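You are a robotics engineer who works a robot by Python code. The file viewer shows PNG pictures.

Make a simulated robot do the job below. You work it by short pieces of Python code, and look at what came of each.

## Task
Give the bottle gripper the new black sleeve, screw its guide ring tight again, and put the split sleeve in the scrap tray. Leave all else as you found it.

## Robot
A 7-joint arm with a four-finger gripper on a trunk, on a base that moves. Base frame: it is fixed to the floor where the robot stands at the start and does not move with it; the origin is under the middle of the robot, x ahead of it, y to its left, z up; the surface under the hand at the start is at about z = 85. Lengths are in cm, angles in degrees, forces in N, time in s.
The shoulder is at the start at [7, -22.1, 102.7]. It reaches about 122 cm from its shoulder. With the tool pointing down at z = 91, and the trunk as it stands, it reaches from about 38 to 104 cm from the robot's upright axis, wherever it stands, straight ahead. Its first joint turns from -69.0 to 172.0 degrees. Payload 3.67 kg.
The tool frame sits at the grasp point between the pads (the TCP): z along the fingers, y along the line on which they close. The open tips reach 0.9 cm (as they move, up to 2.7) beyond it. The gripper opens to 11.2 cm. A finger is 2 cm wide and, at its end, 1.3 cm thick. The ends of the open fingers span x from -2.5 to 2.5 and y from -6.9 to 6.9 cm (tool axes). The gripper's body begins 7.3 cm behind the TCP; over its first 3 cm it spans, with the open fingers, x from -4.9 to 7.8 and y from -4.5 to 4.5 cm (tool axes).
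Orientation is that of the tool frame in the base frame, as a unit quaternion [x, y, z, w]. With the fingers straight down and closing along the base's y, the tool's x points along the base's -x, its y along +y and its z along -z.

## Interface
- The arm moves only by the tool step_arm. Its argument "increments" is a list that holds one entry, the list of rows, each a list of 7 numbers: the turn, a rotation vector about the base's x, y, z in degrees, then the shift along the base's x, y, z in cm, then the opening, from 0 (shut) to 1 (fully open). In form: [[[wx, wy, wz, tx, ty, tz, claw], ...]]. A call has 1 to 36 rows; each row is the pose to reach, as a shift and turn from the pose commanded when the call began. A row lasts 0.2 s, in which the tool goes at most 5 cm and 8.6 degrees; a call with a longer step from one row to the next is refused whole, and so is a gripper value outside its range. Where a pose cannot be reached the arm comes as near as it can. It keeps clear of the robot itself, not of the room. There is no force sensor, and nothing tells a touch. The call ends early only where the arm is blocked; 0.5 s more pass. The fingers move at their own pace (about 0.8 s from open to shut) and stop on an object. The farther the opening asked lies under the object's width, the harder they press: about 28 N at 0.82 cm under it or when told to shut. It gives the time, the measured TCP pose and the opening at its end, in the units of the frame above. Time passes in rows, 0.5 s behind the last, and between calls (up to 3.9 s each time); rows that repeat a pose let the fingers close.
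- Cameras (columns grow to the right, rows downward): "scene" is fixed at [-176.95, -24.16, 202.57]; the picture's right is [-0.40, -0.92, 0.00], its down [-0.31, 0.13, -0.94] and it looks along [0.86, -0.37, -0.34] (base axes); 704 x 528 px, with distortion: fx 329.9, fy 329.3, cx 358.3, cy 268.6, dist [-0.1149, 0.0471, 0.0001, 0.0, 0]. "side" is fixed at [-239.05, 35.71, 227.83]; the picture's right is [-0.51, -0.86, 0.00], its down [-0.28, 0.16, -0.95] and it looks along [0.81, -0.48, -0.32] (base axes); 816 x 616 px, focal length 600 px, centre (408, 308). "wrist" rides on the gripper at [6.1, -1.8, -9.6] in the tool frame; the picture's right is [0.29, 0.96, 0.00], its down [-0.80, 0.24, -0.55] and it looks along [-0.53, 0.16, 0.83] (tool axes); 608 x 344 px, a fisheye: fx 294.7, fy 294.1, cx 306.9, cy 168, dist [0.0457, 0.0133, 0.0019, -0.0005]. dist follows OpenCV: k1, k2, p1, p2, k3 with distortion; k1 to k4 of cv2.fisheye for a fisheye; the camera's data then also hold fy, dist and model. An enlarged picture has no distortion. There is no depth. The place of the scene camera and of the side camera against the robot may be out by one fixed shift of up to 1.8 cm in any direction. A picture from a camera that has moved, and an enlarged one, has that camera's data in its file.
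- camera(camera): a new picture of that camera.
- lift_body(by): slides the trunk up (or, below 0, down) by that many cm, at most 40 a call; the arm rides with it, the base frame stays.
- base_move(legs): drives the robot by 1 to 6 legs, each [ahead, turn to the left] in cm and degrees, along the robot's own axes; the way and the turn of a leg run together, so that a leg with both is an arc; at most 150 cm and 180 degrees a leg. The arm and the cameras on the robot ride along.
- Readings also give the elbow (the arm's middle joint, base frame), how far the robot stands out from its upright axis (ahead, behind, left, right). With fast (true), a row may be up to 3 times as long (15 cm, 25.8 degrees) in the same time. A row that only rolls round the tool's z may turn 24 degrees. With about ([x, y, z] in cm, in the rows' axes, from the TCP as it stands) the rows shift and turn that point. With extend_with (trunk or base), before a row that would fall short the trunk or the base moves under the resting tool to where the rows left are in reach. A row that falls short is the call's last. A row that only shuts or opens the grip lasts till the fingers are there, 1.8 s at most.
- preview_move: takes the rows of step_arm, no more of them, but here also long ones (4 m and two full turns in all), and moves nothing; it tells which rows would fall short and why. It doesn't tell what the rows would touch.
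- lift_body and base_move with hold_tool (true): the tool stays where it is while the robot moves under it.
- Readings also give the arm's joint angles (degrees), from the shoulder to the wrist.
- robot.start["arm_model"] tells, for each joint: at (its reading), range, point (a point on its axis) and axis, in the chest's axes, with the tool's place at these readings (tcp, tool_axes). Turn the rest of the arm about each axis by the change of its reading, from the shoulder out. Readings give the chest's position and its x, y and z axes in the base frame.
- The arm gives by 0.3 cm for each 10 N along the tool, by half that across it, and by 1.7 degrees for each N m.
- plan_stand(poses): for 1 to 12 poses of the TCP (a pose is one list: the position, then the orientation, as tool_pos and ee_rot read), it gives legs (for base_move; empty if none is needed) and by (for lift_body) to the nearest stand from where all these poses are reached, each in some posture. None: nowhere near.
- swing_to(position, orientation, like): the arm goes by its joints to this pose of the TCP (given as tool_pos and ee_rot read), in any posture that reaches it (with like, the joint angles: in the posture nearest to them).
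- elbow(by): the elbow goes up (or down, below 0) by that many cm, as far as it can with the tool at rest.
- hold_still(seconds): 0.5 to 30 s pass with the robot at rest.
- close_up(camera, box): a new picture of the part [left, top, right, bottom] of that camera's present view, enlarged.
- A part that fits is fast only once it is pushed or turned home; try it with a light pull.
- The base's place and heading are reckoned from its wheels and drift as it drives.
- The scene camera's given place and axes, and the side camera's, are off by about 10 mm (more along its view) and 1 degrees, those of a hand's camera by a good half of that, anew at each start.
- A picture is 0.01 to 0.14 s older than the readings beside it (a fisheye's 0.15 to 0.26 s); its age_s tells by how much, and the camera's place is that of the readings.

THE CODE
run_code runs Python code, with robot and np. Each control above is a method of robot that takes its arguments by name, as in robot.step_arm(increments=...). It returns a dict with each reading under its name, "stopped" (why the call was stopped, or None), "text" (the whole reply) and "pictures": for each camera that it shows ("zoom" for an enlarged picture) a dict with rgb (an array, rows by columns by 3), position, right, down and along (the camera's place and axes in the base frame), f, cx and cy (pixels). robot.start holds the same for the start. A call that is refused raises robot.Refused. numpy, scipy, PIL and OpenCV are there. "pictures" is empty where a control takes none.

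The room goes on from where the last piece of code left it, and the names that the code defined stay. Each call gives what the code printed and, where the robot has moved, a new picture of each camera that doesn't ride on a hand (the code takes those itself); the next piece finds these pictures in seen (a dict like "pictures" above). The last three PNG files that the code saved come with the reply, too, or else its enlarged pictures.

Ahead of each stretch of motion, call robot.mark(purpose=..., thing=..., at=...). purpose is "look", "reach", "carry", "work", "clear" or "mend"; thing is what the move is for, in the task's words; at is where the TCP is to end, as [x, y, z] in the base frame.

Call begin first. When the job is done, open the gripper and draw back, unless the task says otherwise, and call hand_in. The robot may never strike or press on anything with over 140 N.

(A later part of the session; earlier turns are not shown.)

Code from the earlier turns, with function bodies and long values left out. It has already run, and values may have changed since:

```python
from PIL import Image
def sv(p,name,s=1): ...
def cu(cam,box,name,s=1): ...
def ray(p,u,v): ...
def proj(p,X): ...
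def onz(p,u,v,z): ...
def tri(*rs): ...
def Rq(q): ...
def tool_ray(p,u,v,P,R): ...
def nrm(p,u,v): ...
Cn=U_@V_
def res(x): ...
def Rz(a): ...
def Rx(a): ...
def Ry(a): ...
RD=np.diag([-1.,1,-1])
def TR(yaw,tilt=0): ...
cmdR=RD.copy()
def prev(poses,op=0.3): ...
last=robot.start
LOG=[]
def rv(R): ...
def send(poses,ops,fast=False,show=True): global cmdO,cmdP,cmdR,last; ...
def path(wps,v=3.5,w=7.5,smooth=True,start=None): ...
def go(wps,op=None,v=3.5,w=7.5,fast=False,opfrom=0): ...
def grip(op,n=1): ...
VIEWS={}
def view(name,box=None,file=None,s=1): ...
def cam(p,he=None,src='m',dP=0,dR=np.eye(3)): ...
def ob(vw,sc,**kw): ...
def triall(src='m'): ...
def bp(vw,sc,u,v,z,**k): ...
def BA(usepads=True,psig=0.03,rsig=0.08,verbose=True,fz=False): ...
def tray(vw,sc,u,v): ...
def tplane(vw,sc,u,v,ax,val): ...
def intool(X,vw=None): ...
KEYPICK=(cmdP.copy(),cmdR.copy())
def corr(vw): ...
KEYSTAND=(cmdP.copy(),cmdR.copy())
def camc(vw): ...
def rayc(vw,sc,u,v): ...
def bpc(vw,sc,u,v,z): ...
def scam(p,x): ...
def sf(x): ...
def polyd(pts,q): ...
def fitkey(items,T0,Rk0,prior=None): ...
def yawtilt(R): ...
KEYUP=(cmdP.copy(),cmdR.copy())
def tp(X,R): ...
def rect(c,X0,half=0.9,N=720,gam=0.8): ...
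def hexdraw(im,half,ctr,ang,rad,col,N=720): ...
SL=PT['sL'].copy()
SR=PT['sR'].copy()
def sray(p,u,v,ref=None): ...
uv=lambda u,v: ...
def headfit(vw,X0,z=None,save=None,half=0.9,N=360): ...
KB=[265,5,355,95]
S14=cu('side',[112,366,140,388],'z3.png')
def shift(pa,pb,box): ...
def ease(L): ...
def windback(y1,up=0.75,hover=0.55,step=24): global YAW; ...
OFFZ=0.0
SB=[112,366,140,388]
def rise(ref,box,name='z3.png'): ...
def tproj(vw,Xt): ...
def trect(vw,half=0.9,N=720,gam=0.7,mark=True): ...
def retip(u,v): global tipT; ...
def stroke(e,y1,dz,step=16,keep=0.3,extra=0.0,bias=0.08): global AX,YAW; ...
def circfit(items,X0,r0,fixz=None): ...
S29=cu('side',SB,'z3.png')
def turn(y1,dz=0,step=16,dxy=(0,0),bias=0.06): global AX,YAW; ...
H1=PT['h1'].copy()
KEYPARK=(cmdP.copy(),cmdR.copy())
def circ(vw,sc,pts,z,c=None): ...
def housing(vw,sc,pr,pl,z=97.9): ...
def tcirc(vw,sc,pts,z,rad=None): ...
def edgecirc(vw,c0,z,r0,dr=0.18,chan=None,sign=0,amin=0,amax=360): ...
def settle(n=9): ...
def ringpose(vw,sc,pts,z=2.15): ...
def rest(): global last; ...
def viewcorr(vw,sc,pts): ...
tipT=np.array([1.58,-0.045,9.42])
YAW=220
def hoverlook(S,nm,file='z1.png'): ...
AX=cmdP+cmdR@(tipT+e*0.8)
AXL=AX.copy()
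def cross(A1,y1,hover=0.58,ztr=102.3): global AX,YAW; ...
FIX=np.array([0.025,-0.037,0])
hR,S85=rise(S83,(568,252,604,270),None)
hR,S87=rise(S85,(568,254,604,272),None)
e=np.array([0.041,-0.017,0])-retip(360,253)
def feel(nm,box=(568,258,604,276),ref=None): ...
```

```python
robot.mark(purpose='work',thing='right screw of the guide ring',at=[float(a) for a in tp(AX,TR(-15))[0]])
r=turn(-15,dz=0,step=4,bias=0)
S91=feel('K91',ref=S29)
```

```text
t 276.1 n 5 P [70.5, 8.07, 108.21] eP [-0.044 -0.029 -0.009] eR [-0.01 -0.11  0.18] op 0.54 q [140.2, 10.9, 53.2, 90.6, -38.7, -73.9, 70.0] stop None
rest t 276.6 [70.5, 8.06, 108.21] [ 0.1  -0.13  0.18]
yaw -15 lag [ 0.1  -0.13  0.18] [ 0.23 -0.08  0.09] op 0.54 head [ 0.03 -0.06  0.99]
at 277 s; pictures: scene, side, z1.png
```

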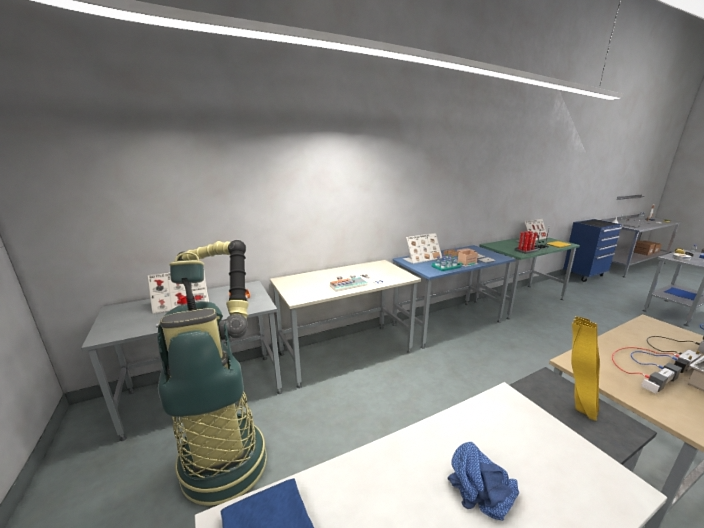

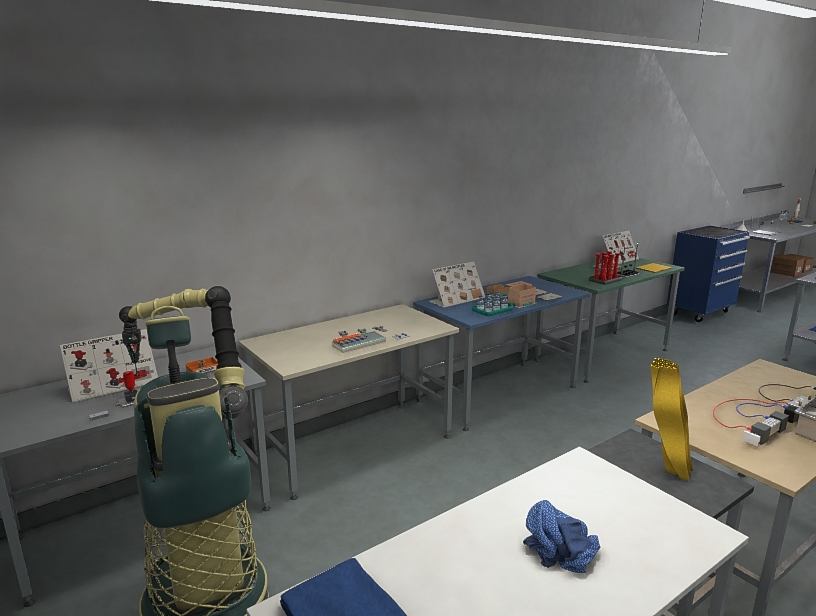

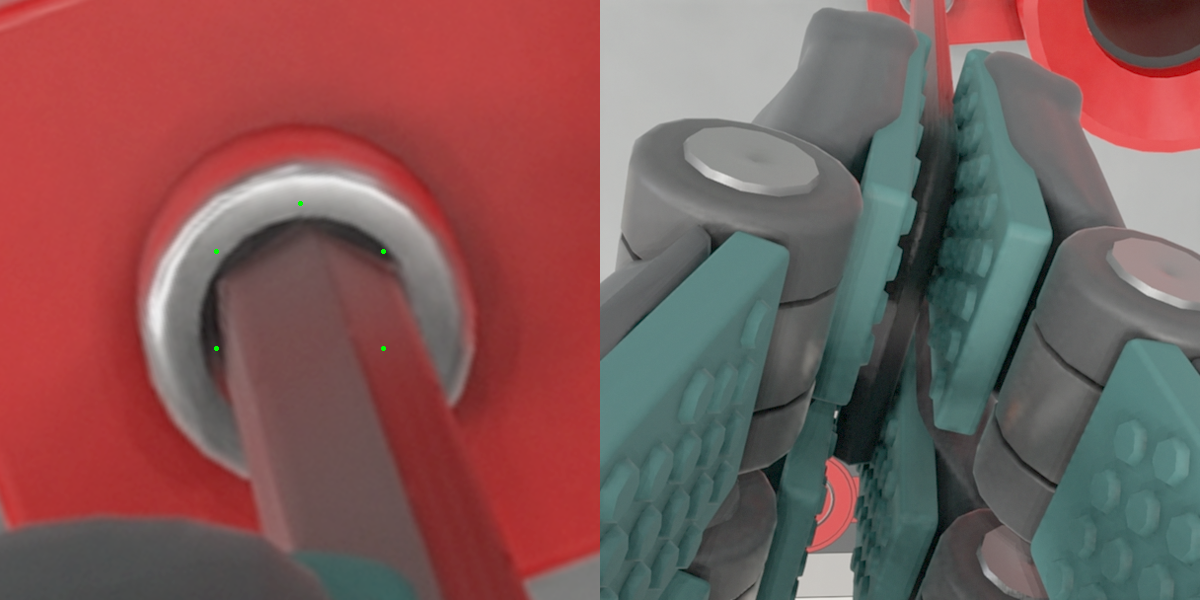

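```python
def snug(ymin,stp=12,lim=0.55):
    while YAW-stp>=ymin:
        robot.mark(purpose='work',thing=THING,at=[float(a) for a in tp(AX,TR(YAW-stp))[0]])
        r=turn(YAW-stp,dz=-stp/3600,step=5,bias=0)
        lag=rv(Rq(r['ee_rot'])@cmdR.T)[2]
        if r['stopped'] or lag>lim or r['opening']>0.58: print('resists at',YAW);break
THING='right screw of the guide ring'
snug(-52)
S92=feel('K92',ref=S29)
```

```text
t 277.6 n 4 P [70.48, 7.85, 108.17] eP [ 0.041  0.045 -0.046] eR [0.  0.  0.4] op 0.54 q [141.7, 10.1, 50.9, 90.9, -36.4, -72.8, 80.0] stop None
t 278.9 n 4 P [70.25, 7.53, 108.22] eP [-0.025 -0.01   0.008] eR [-0.11  0.04  0.46] op 0.54 q [143.4, 9.1, 48.6, 91.3, -34.2, -71.5, 90.3] stop None
t 279.9 n 4 P [70.15, 7.28, 108.14] eP [ 0.091 -0.035 -0.069] eR [-0.31  0.15  0.79] op 0.54 q [144.8, 8.1, 46.6, 91.7, -32.1, -70.7, 100.4] stop None
resists at -51
rest t 280.4 [70.14, 7.29, 108.14] [-0.36  0.04  0.69]
yaw -51 lag [-0.36  0.04  0.69] [-0.28  0.1   0.65] op 0.54 head [ 0.34 -0.01  0.98]
at 280 s; pictures: scene, side, z1.png
```

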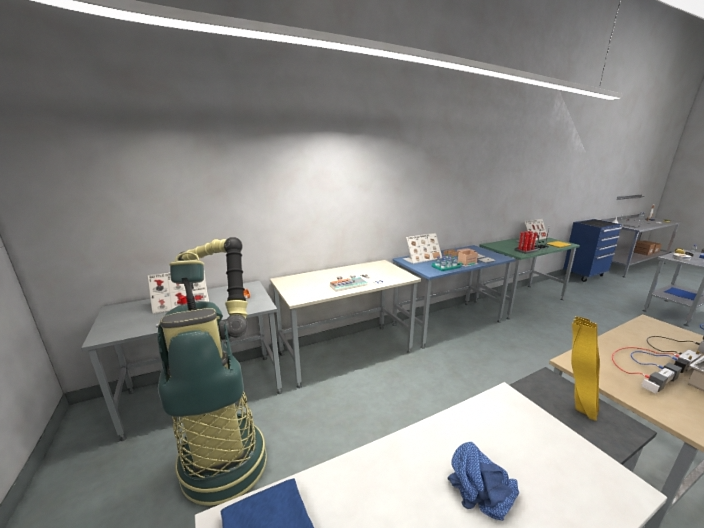

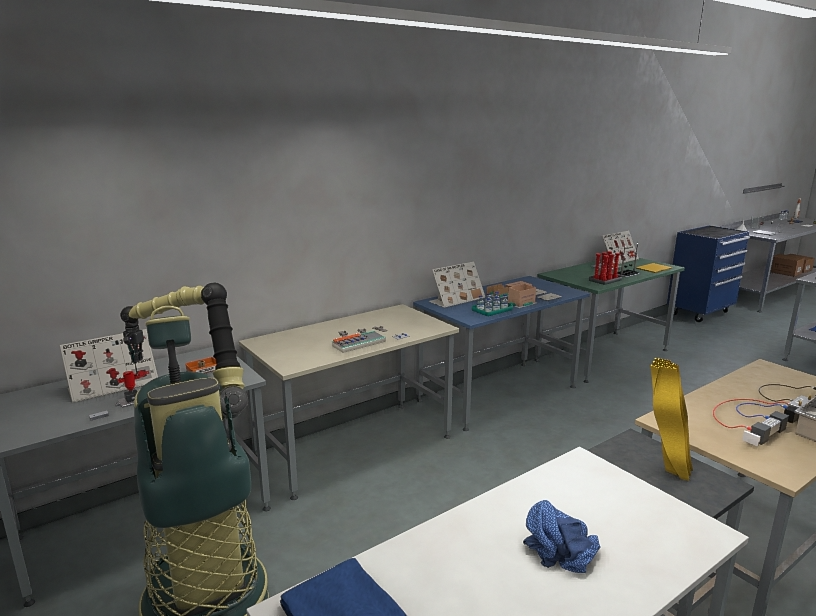

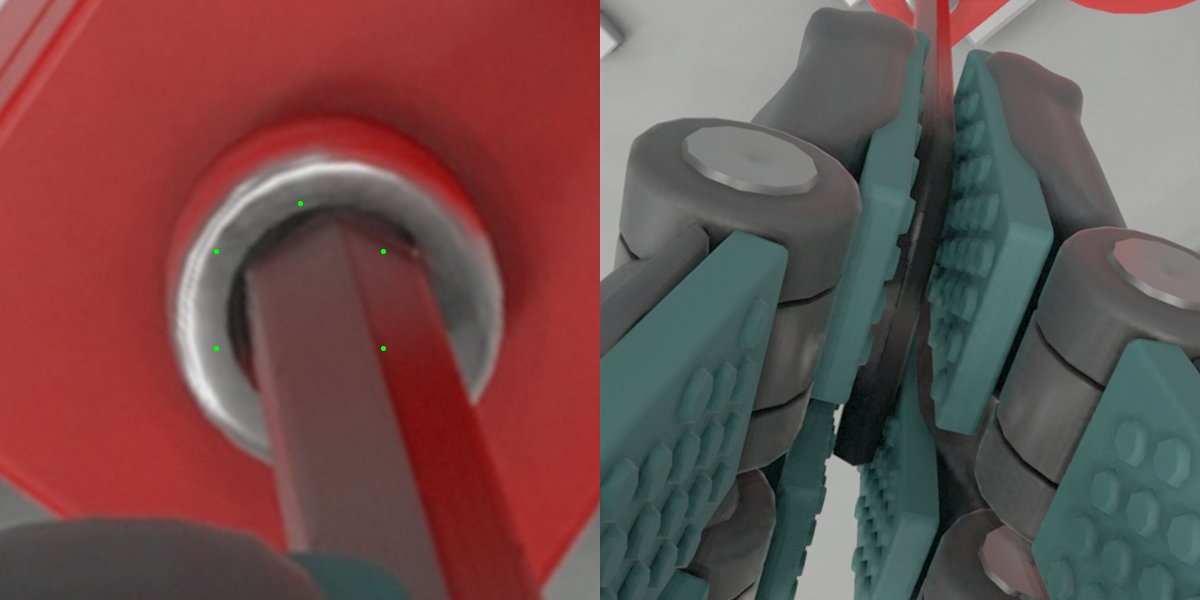

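```python
robot.mark(purpose='work',thing=THING,at=[float(a) for a in tp(AX,TR(-61))[0]])
r=turn(-61,dz=0,step=3,bias=0)
S93=feel('K93',ref=S29)
```

```text
t 281.5 n 5 P [69.81, 7.03, 108.17] eP [-0.037 -0.135 -0.039] eR [-0.04  0.16  1.25] op 0.58 q [146.4, 6.9, 44.3, 92.1, -29.4, -69.4, 107.9] stop None
rest t 282.0 [69.8, 7.02, 108.17] [-0.14  0.22  0.59]
yaw -61 lag [-0.14  0.22  0.59] [-0.08  0.21  0.82] op 0.58 head [0.24 0.02 0.99]
at 282 s; pictures: scene, side, z1.png
```

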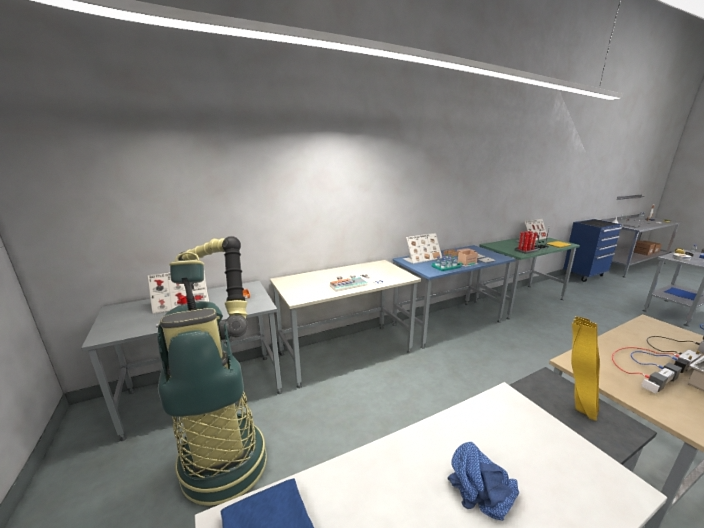

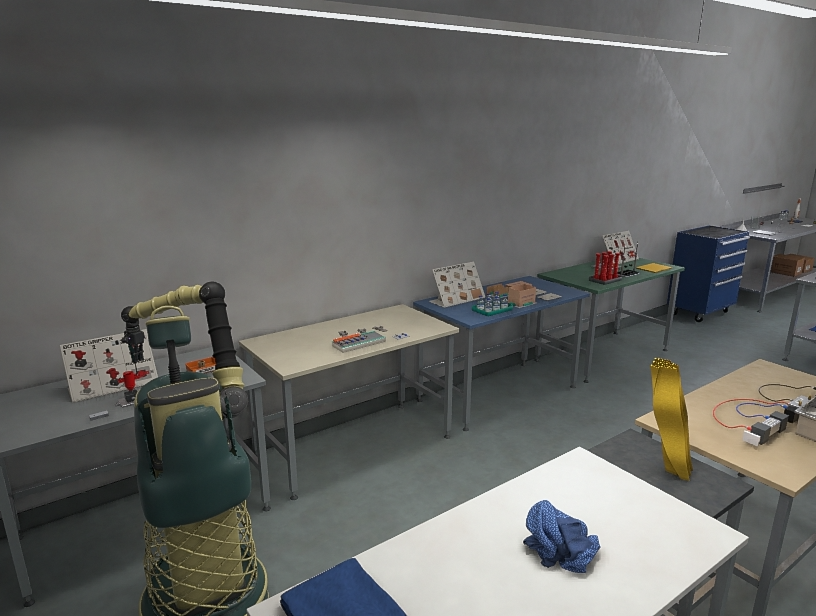

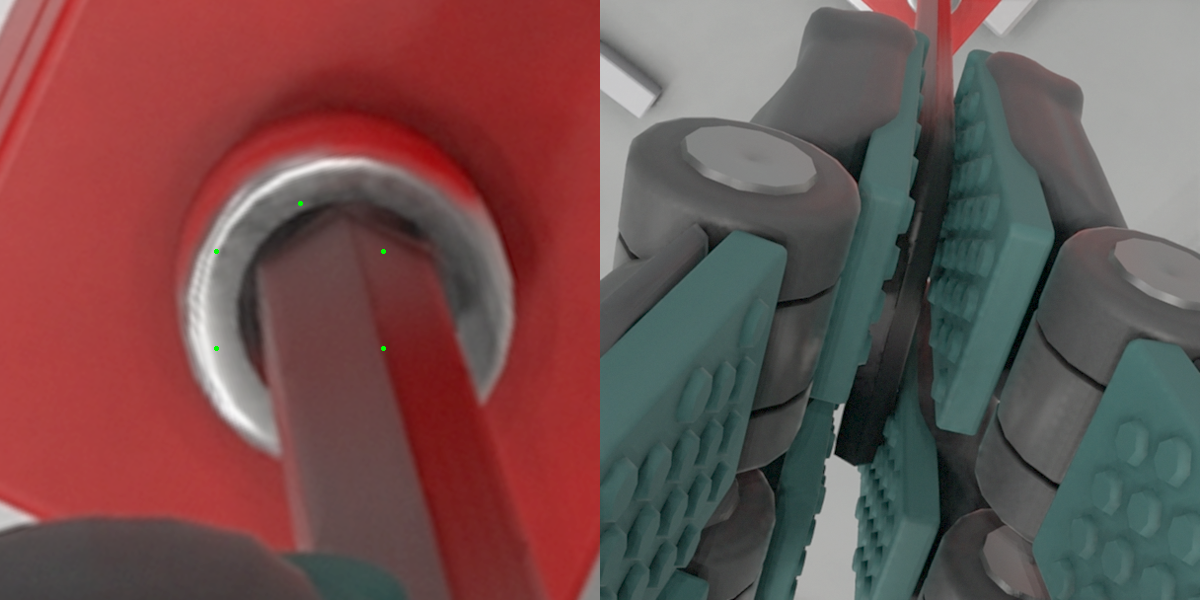

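```python
def cross2(A1,y1,hover=0.58,ztr=102.3,unw=4):
    global AX,YAW
    y0=YAW+unw
    ps=[tp(AX,TR(y0)),tp(AX+[0,0,.1],TR(y0)),tp(AX+[0,0,.5],TR(y0)),tp(AX+[0,0,1.3],TR(y0))]
    for f in ease(abs(y1-y0)/22):
        g=np.clip((f-0.15)/0.65,0,1);g=g*g*(3-2*g)
        z=np.interp(f,[0,.15,.8,1],[AX[2]+1.3,ztr,ztr,A1[2]+1.3])
        ps.append(tp([AX[0]+(A1[0]-AX[0])*g,AX[1]+(A1[1]-AX[1])*g,z],TR(y0+(y1-y0)*f)))
    ps+=[tp(A1+[0,0,hover+.25],TR(y1)),tp(A1+[0,0,hover],TR(y1))]
    r=send(ps,[0]*len(ps),True);YAW=y1;AX=A1.copy();return r
AXR=AX.copy()
robot.mark(purpose='reach',thing='left screw of the guide ring',at=[float(a) for a in tp(AXL+[0,0,.58],TR(221))[0]])
r=cross2(AXL,221)
e=hoverlook(SL+[0,0,0.07],'hL_fin');print(e)
p=cu('side',SB,'z2.png')
```

```text
t 286.5 n 20 P [67.23, 15.39, 108.95] eP [-0.075  0.008  0.062] eR [ 0.15 -0.07 -0.25] op 0.53 q [112.1, 13.0, 94.0, 89.2, -68.4, -98.8, -142.2] stop None
rest t 287.0 [67.22, 15.39, 108.96] [ 0.15 -0.07 -0.25]
head [68.353 16.472 99.215] r 0.491 res 0.0028 off [ 0.064 -0.04   0.253] raw [ 0.048 -0.036  0.329]
[ 0.064 -0.04   0.   ]
at 287 s; pictures: scene, side, z1.png, z2.png
```

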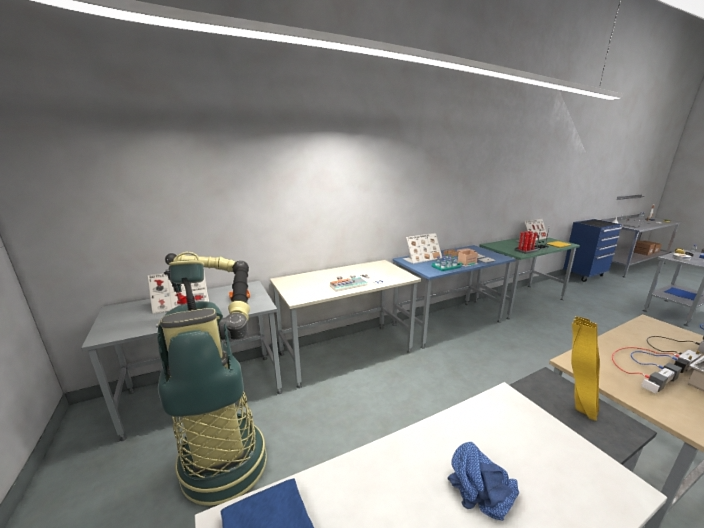

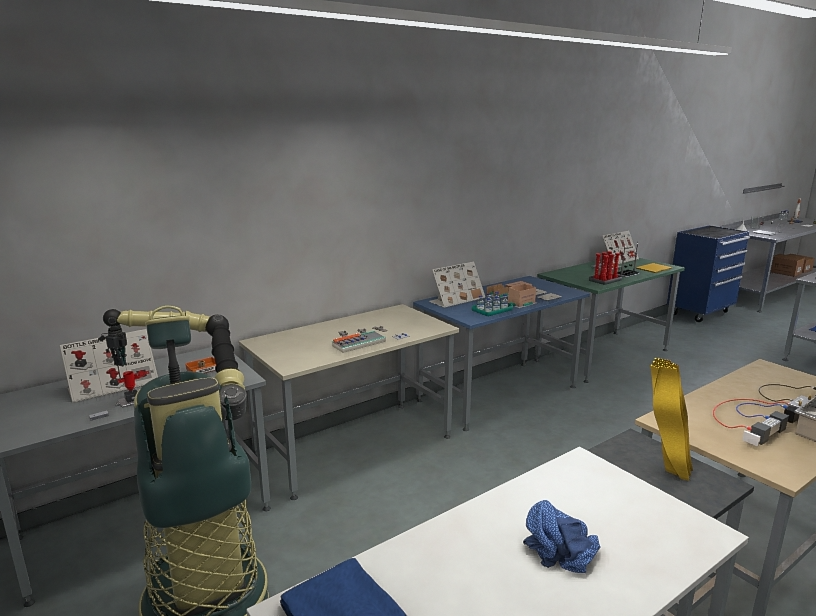

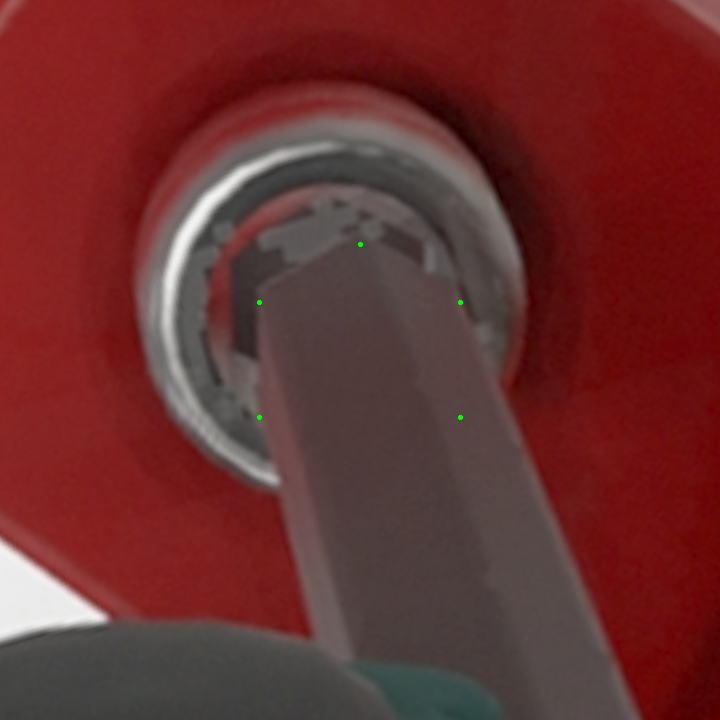

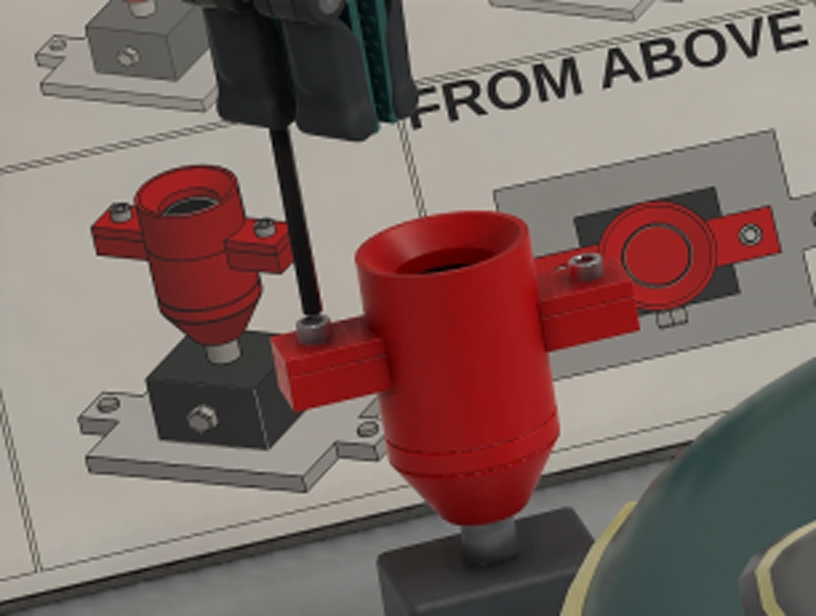

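```python
d=retip(357,233);print(d,tipT)
e2=(e-d)*0.8
THING='left screw of the guide ring'
robot.mark(purpose='work',thing=THING,at=[float(a) for a in tp(AX+[0,0,-.06],TR(5))[0]])
r=stroke(e2,5,-0.06,keep=0.1,bias=0.08)
p=feel('fL1',box=(296,325,332,341),ref=S14);sv(p,'z2.png')
```

```text
[ 0.029 -0.007  0.   ] [ 1.52 -0.04  9.42]
t 291.0 n 18 P [69.85, 16.47, 108.31] eP [-0.072 -0.094  0.062] eR [ 0.35 -0.21  0.04] op 0.53 q [134.6, 5.8, 61.5, 84.9, -42.6, -77.4, 56.8] stop None
rest t 291.5 [69.86, 16.5, 108.31] [ 0.12 -0.22  0.16]
yaw 5 lag [ 0.12 -0.22  0.16] [0.09 0.04 0.21] op 0.53 head [-0.84 -0.    0.97]
at 291 s; pictures: scene, side, z1.png, z2.png
```

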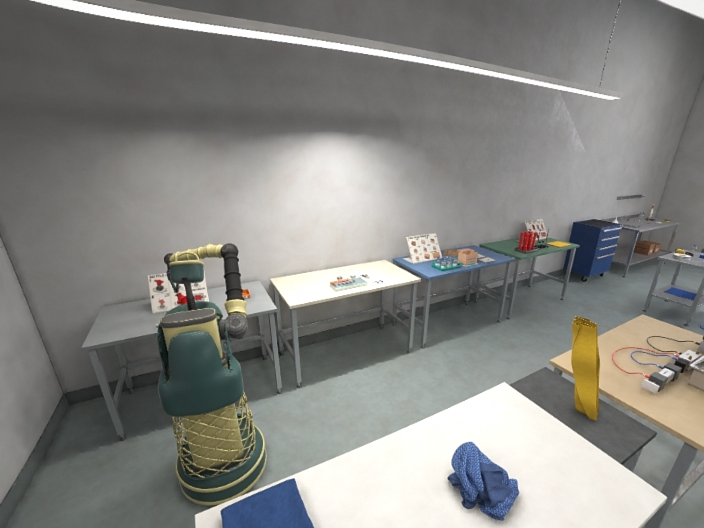

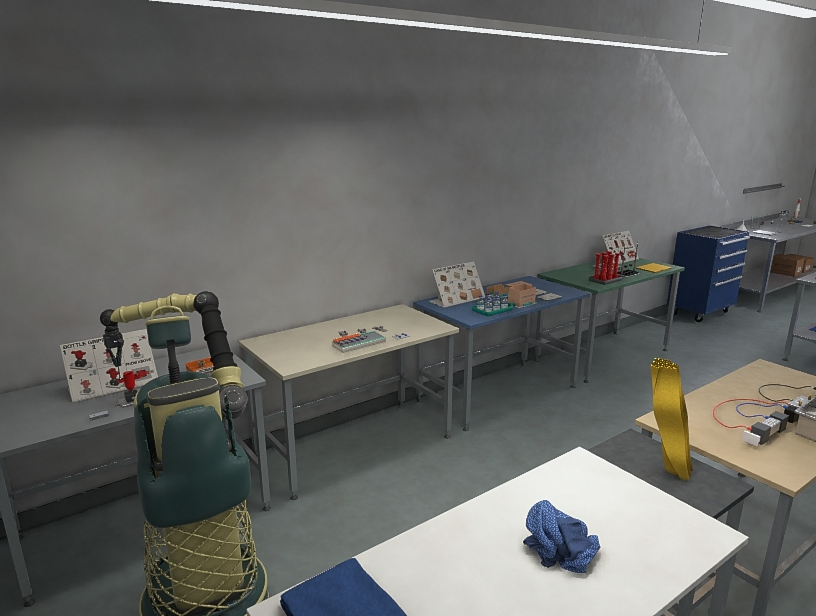

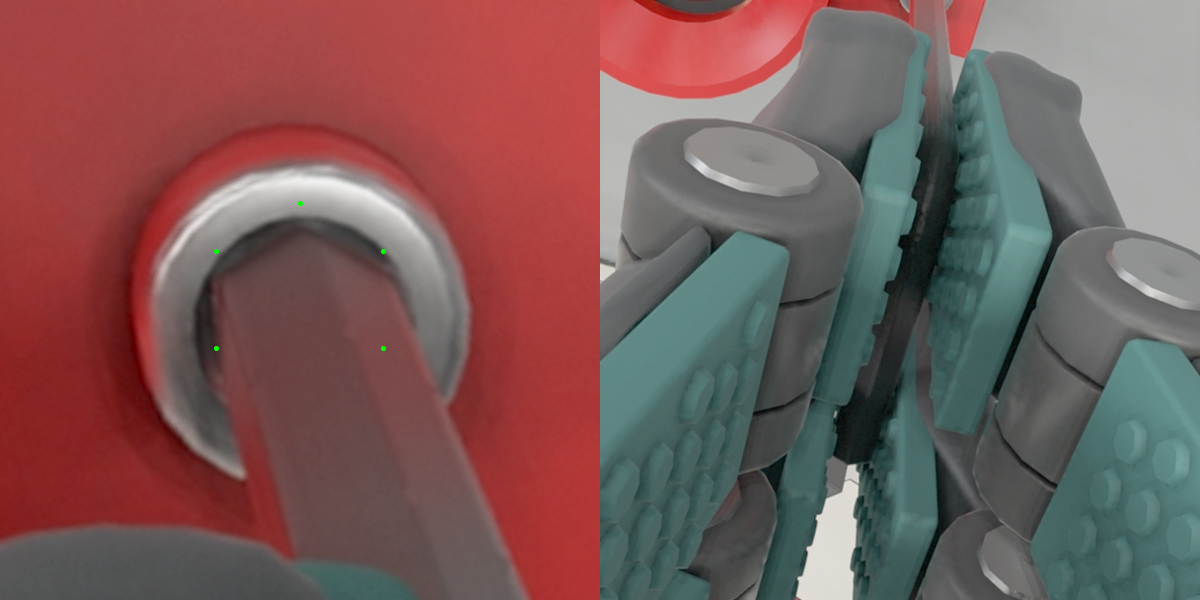

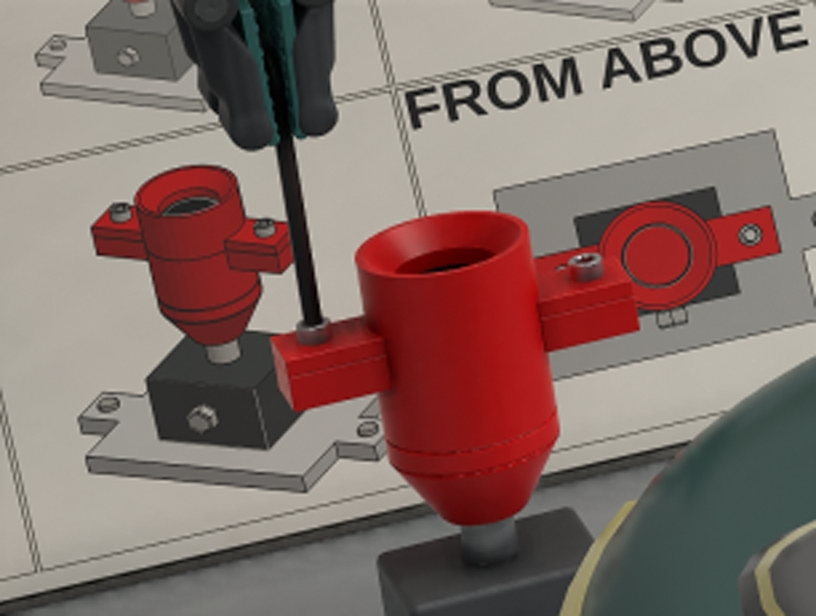

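```python
robot.mark(purpose='work',thing=THING,at=[float(a) for a in tp(AX+[0,0,-.015],TR(-45))[0]])
r=turn(-45,dz=-0.015,step=6,bias=0)
p=feel('fL2',box=(296,325,332,341),ref=S14);sv(p,'z2.png')
```

```text
t 293.7 n 10 P [69.54, 15.25, 108.23] eP [ 0.025 -0.095 -0.003] eR [0.26 0.02 0.33] op 0.53 q [141.9, 2.6, 51.2, 86.5, -31.7, -71.7, 99.2] stop None
rest t 294.2 [69.54, 15.26, 108.23] [0.15 0.06 0.33]
yaw -45 lag [0.15 0.06 0.33] [0.39 0.01 0.3 ] op 0.53 head [0.03 0.05 0.99]
at 294 s; pictures: scene, side, z1.png, z2.png
```

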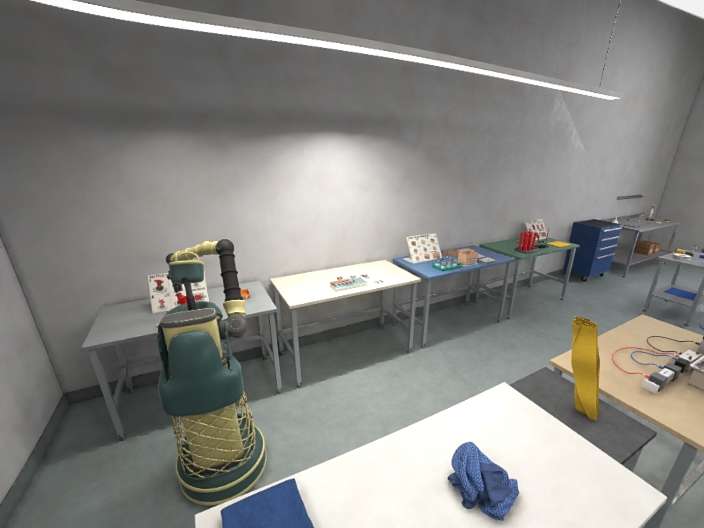

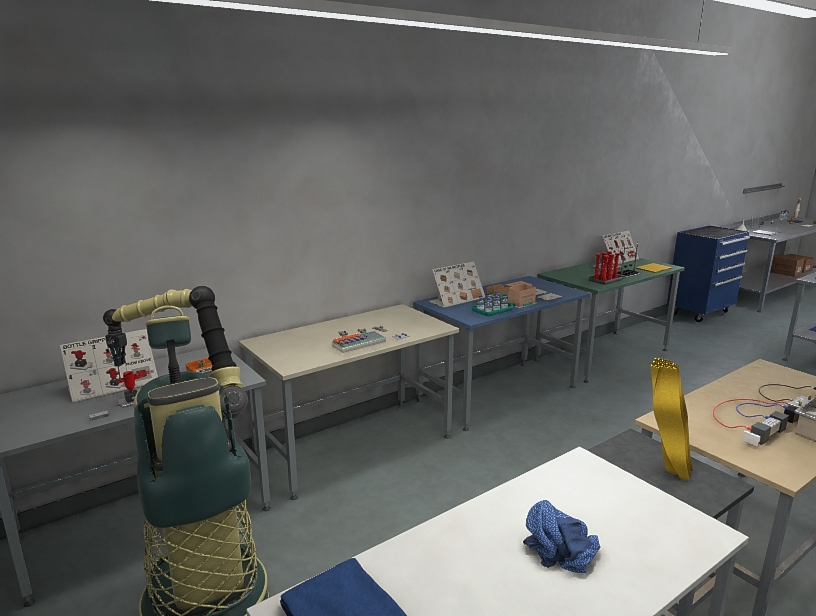

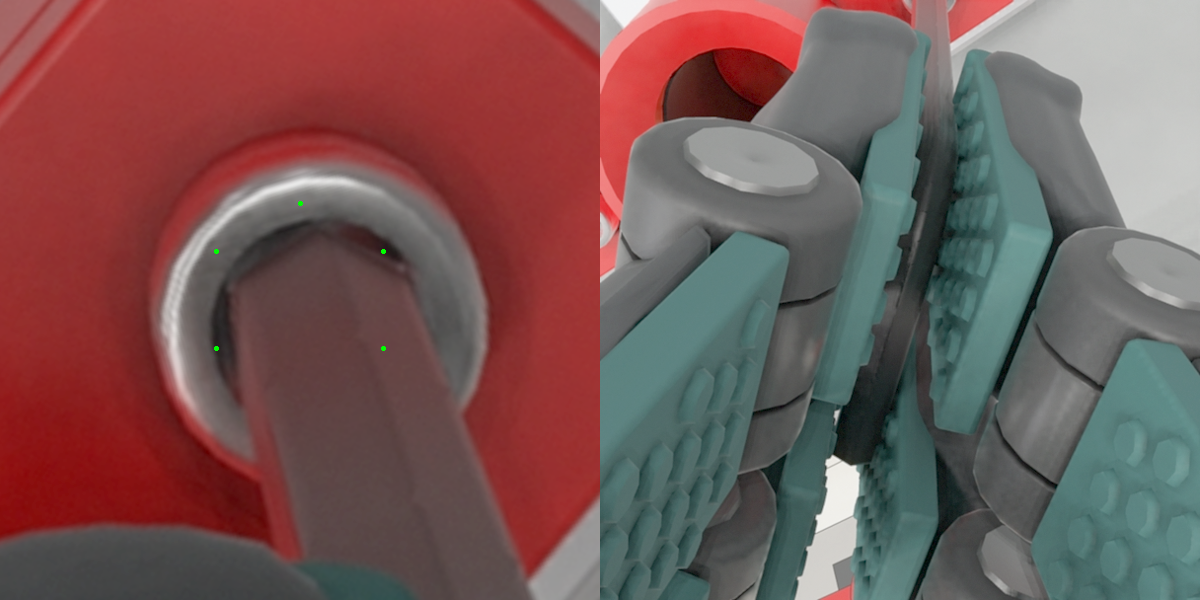

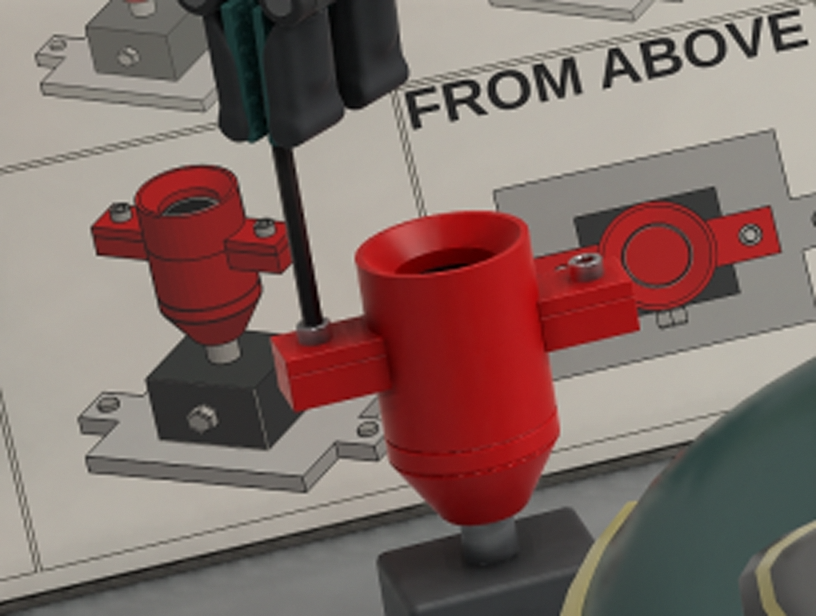

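```python
robot.mark(purpose='work',thing=THING,at=[float(a) for a in tp(AX+[0,0,-.01],TR(-69))[0]])
r=turn(-69,dz=-0.01,step=4,bias=0)
p=feel('fL3',box=(296,325,332,341),ref=S14);sv(p,'z2.png')
```

```text
t 295.9 n 7 P [68.93, 14.85, 108.16] eP [-0.064 -0.137 -0.063] eR [0.04 0.25 0.6 ] op 0.53 q [145.7, 0.0, 46.0, 87.5, -25.4, -69.3, 118.4] stop None
rest t 296.4 [68.93, 14.86, 108.16] [0.04 0.25 0.6 ]
yaw -69 lag [0.04 0.25 0.6 ] [0.23 0.2  0.67] op 0.53 head [-0.04  0.05  0.99]
at 296 s; pictures: scene, side, z1.png, z2.png
```

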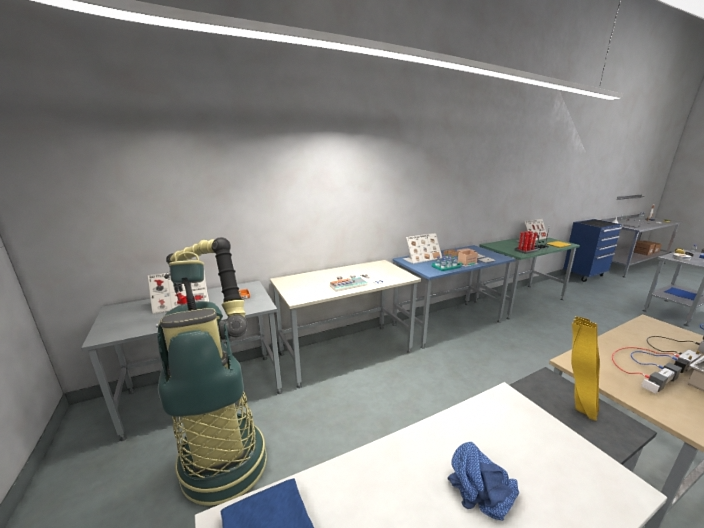

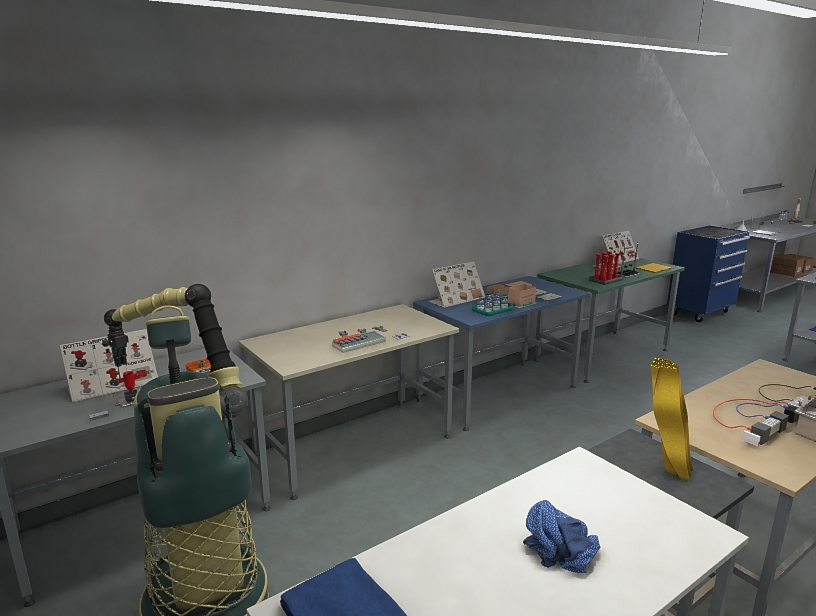

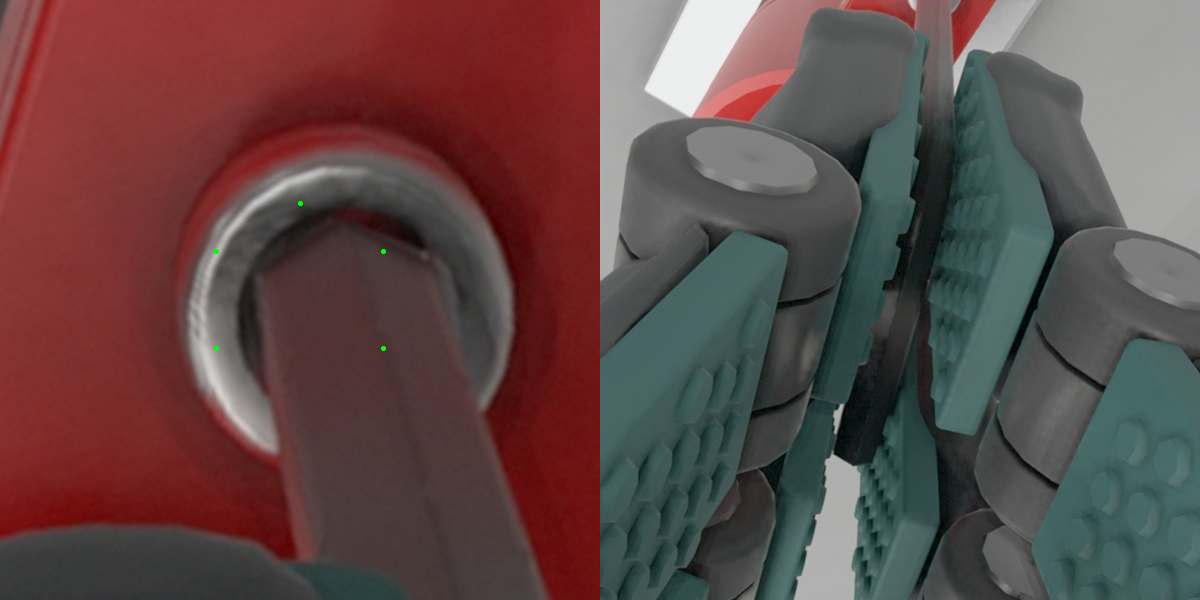

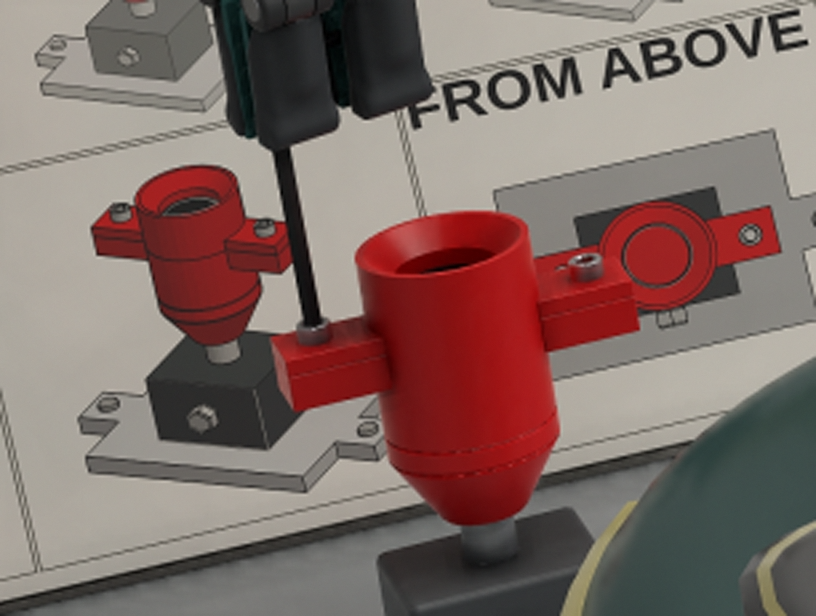

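```python
robot.mark(purpose='work',thing=THING,at=[float(a) for a in tp(AX+[0,0,-.005],TR(-80))[0]])
r=turn(-80,dz=-0.005,step=3,bias=0)
p=feel('fL4',box=(296,325,332,341),ref=S14);sv(p,'z2.png')
```

```text
t 297.7 n 5 P [68.68, 14.96, 108.19] eP [-0.035  0.059 -0.028] eR [0.06 0.25 1.03] op 0.58 q [147.2, -1.1, 44.3, 87.8, -23.0, -68.6, 127.5] stop None
rest t 298.2 [68.68, 14.97, 108.19] [0.06 0.25 1.03]
yaw -80 lag [0.06 0.25 1.03] [0.17 0.2  0.94] op 0.58 head [0.08 0.06 0.99]
at 298 s; pictures: scene, side, z1.png, z2.png
```

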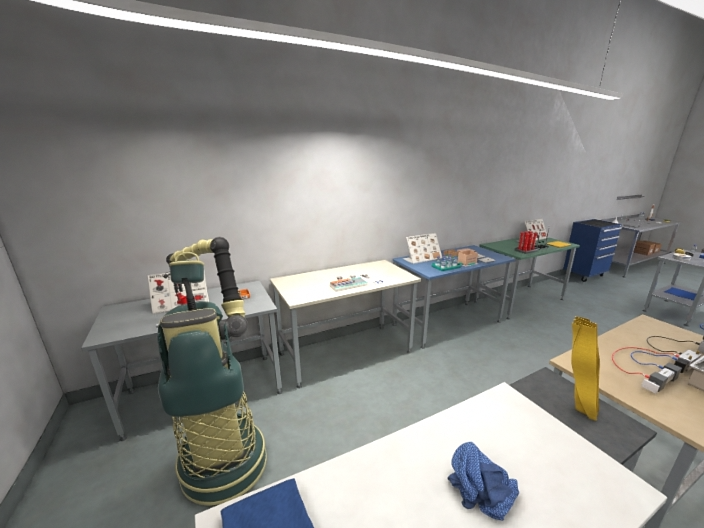

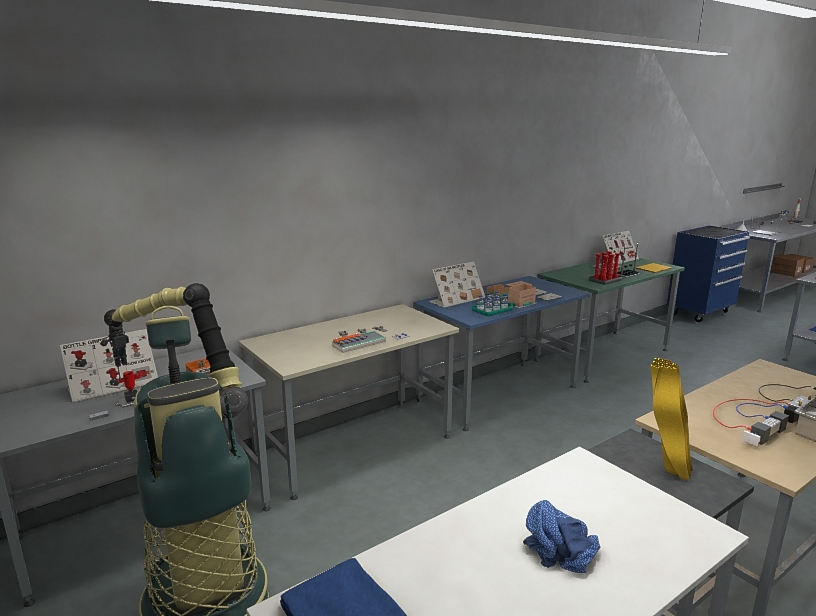

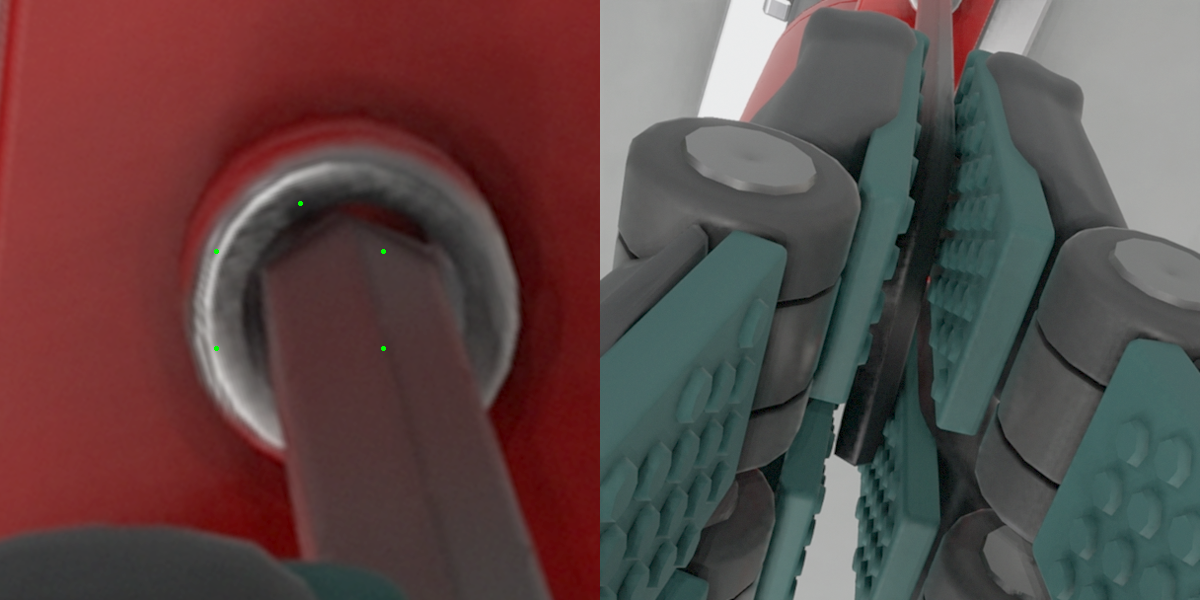

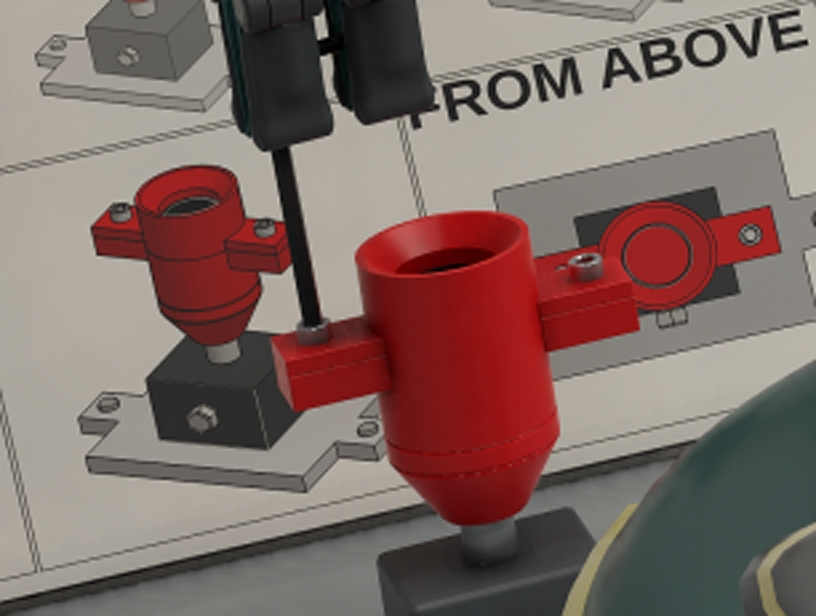

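```python
print(H1,KEYPARK,KEYSTAND,KEYUP,KEYPICK,OFFZ)
for i,(P,R,o,r) in enumerate(LOG):
    if P[1]>22 or (P[1]<0 and i<25): print(i,P.round(2),rv(R@RD.T).round(1),o,r['time'],r['tool_pos'],r['opening'],r['joint angles'])
```

```text
[59.501 26.606 86.48 ] (array([57.963, 27.482, 94.73 ]), array([[ 0.866, -0.5  ,  0.   ],
       [-0.5  , -0.866, -0.   ],
       [ 0.   ,  0.   , -1.   ]])) (array([57.386, 28.686, 91.318]), array([[-0.624,  0.707,  0.332],
       [ 0.624,  0.707, -0.332],
       [-0.469,  0.   , -0.883]])) (array([61.533, 28.686, 94.188]), array([[-0.699, -0.709, -0.099],
       [-0.7  ,  0.706, -0.11 ],
       [ 0.148, -0.007, -0.989]])) (array([63.029, -8.103, 89.007]), array([[-0.043,  0.996, -0.082],
       [ 0.467,  0.092,  0.879],
       [ 0.883,  0.   , -0.469]])) 0.0
0 [ 60.  -1. 108.] [  4.7  11.4 -44.8] 0.6 2.2 [60.19, -1.03, 107.96] 6.65 [163.4, 3.6, 23.9, 107.9, 1.5, -62.5, 66.9]
1 [63.32 -9.5  93.92] [ 45.6  49.8 -75.8] 0.22 4.8 [63.47, -9.64, 93.93] 2.5 [141.9, 38.5, 21.7, 117.1, 27.2, -43.3, 61.7]
2 [63.03 -8.1  89.01] [ 45.5  49.9 -75.7] 0.16 5.9 [63.06, -8.19, 88.98] 1.77 [135.8, 38.4, 23.8, 117.4, 27.9, -39.9, 57.3]
3 [63.03 -8.1  89.01] [ 45.5  49.9 -75.7] 0.0 6.5 [63.12, -8.25, 88.97] 0.6 [135.9, 38.5, 23.7, 117.4, 27.9, -40.0, 57.4]
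4 [62.03 -6.1  94.51] [ 39.1  45.  -75.2] 0.0 7.8 [62.07, -6.25, 94.44] 0.6 [144.5, 31.5, 21.8, 118.0, 26.3, -42.1, 64.4]
5 [57.57 28.68 95.16] [-11.  -26.5 -44.1] 0.0 13.7 [57.53, 28.77, 95.05] 0.6 [137.1, -15.2, 63.0, 94.1, -60.4, -76.6, 135.5]
6 [57.42 28.57 92.57] [-11.  -26.5 -44.1] 0.0 14.5 [57.41, 28.51, 92.46] 0.6 [136.0, -15.9, 61.8, 95.2, -61.4, -74.8, 137.1]
7 [57.39 28.69 91.32] [-11.  -26.5 -44.1] 0 15.6 [57.43, 28.69, 91.47] 0.6 [135.6, -16.7, 61.1, 95.2, -61.6, -73.9, 137.5]
8 [57.39 28.69 91.32] [-11.  -26.5 -44.1] 0.3 17.2 [57.4, 28.71, 91.46] 3.4 [135.1, -16.6, 61.3, 95.2, -62.0, -74.1, 137.8]
9 [ 62.31  29.53 100.56] [-3.5  8.5 44.9] 0.3 20.9 [62.23, 29.47, 100.59] 3.4 [115.0, -3.9, 82.4, 79.8, -58.5, -93.1, 35.9]
10 [61.53 28.69 94.19] [-3.8  7.9 45. ] 0.15 22.2 [61.63, 28.8, 94.02] 1.68 [112.3, -3.0, 79.6, 84.4, -61.4, -88.6, 38.1]
11 [61.53 28.69 94.19] [-3.8  7.9 45. ] 0.0 22.7 [61.62, 28.82, 93.98] 0.53 [112.3, -3.0, 79.6, 84.4, -61.3, -88.6, 38.1]
39 [58.   27.41 96.98] [  0.   0. 150.] 0 131.4 [57.92, 27.47, 96.97] 0.53 [116.8, 1.6, 80.7, 95.0, -63.7, -80.3, -61.1]
40 [57.96 27.48 94.73] [  0.   0. 150.] 0 132.6 [57.87, 27.44, 94.65] 0.53 [115.3, 1.4, 79.8, 95.8, -65.4, -79.1, -60.4]
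41 [57.96 27.48 99.23] [  0.   0. 150.] 0.3 134.3 [58.15, 27.35, 99.18] 3.4 [117.7, 1.9, 82.2, 94.2, -62.8, -82.1, -61.6]
55 [67.8  28.45 95.  ] [ 0.   0.  94.5] 0.46 160.8 [67.84, 28.48, 94.95] 5.11 [118.3, -2.5, 71.5, 81.6, -58.3, -76.8, -18.9]
56 [67.68 28.42 90.85] [ 0.   0.  94.5] 0.42 162.1 [67.67, 28.42, 90.68] 4.75 [116.3, -2.7, 69.6, 83.3, -60.1, -73.9, -17.7]
57 [67.68 28.42 90.85] [ 0.   0.  94.5] 0.2 162.6 [67.73, 28.43, 90.78] 3.44 [116.3, -2.7, 69.6, 83.2, -60.1, -73.9, -17.8]
69 [56.23 28.5  99.55] [-11.1   3.  149.6] 0.3 184.1 [55.96, 28.38, 99.58] 3.36 [121.7, -1.4, 80.7, 96.1, -66.1, -82.6, -57.5]
70 [56.92 28.15 94.08] [-12.1   3.8 150.8] 0.15 185.8 [56.81, 28.16, 94.06] 1.66 [119.1, -2.0, 77.6, 97.8, -69.8, -79.9, -56.9]
71 [56.92 28.15 94.08] [-12.1   3.8 150.8] 0.0 186.8 [56.89, 27.98, 94.16] 0.54 [119.0, -1.9, 77.6, 97.8, -69.8, -79.8, -56.9]
at 298 s; pictures: none, as the robot has not moved
```

```python
AXLf=AX.copy()
y0=YAW+4
ps=[tp(AX,TR(y0)),tp(AX+[0,0,.1],TR(y0)),tp(AX+[0,0,.5],TR(y0)),tp(AX+[0,0,1.3],TR(y0))]
A0=AX+[0,0,1.3];A1=H1+[0,0,1.0]
# a rounded path: away from the ring first, then down to the hole
B=np.array([A0,A0+[-1.5,1.8,2.0],A1+[0,0,12.5],A1])
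for f in ease(16):
    X=(1-f)**3*B[0]+3*(1-f)**2*f*B[1]+3*(1-f)*f*f*B[2]+f**3*B[3]
    g=np.clip(f/0.92,0,1)
    ps.append(tp(X,TR(y0+(45-y0)*g)))
for P,R in ps: print((P+R@tipT).round(2),rv(R@RD.T).round(0))
print(prev(ps))
```

```text
[68.41 16.39 98.8 ] [  0.   0. -76.]
[68.41 16.39 98.9 ] [  0.   0. -76.]
[68.41 16.39 99.3 ] [  0.   0. -76.]
[ 68.41  16.39 100.1 ] [  0.   0. -76.]
[ 68.25  16.58 100.27] [  0.   0. -72.]
[ 67.84  17.06 100.55] [  0.   0. -64.]
[ 67.33  17.66 100.71] [  0.   0. -55.]
[ 66.72  18.36 100.75] [  0.   0. -47.]
[ 66.04  19.15 100.67] [  0.   0. -39.]
[ 65.31  19.98 100.45] [  0.   0. -31.]
[ 64.55  20.85 100.08] [  0.   0. -23.]
[63.78 21.73 99.55] [  0.   0. -14.]
[63.01 22.61 98.86] [ 0.  0. -6.]
[62.28 23.45 97.99] [0. 0. 2.]
[61.59 24.23 96.95] [ 0.  0. 10.]
[60.96 24.94 95.7 ] [ 0.  0. 19.]
[60.43 25.55 94.26] [ 0.  0. 27.]
[59.99 26.05 92.6 ] [ 0.  0. 35.]
[59.69 26.4  90.73] [ 0.  0. 43.]
[59.52 26.58 88.62] [ 0.  0. 45.]
[59.5  26.61 87.48] [ 0.  0. 45.]
every row is in reach
{'stopped': None, 'text': 'every row is in reach', 'every row is in reach': '', 'pictures': {}}
at 298 s; pictures: scene, side
```

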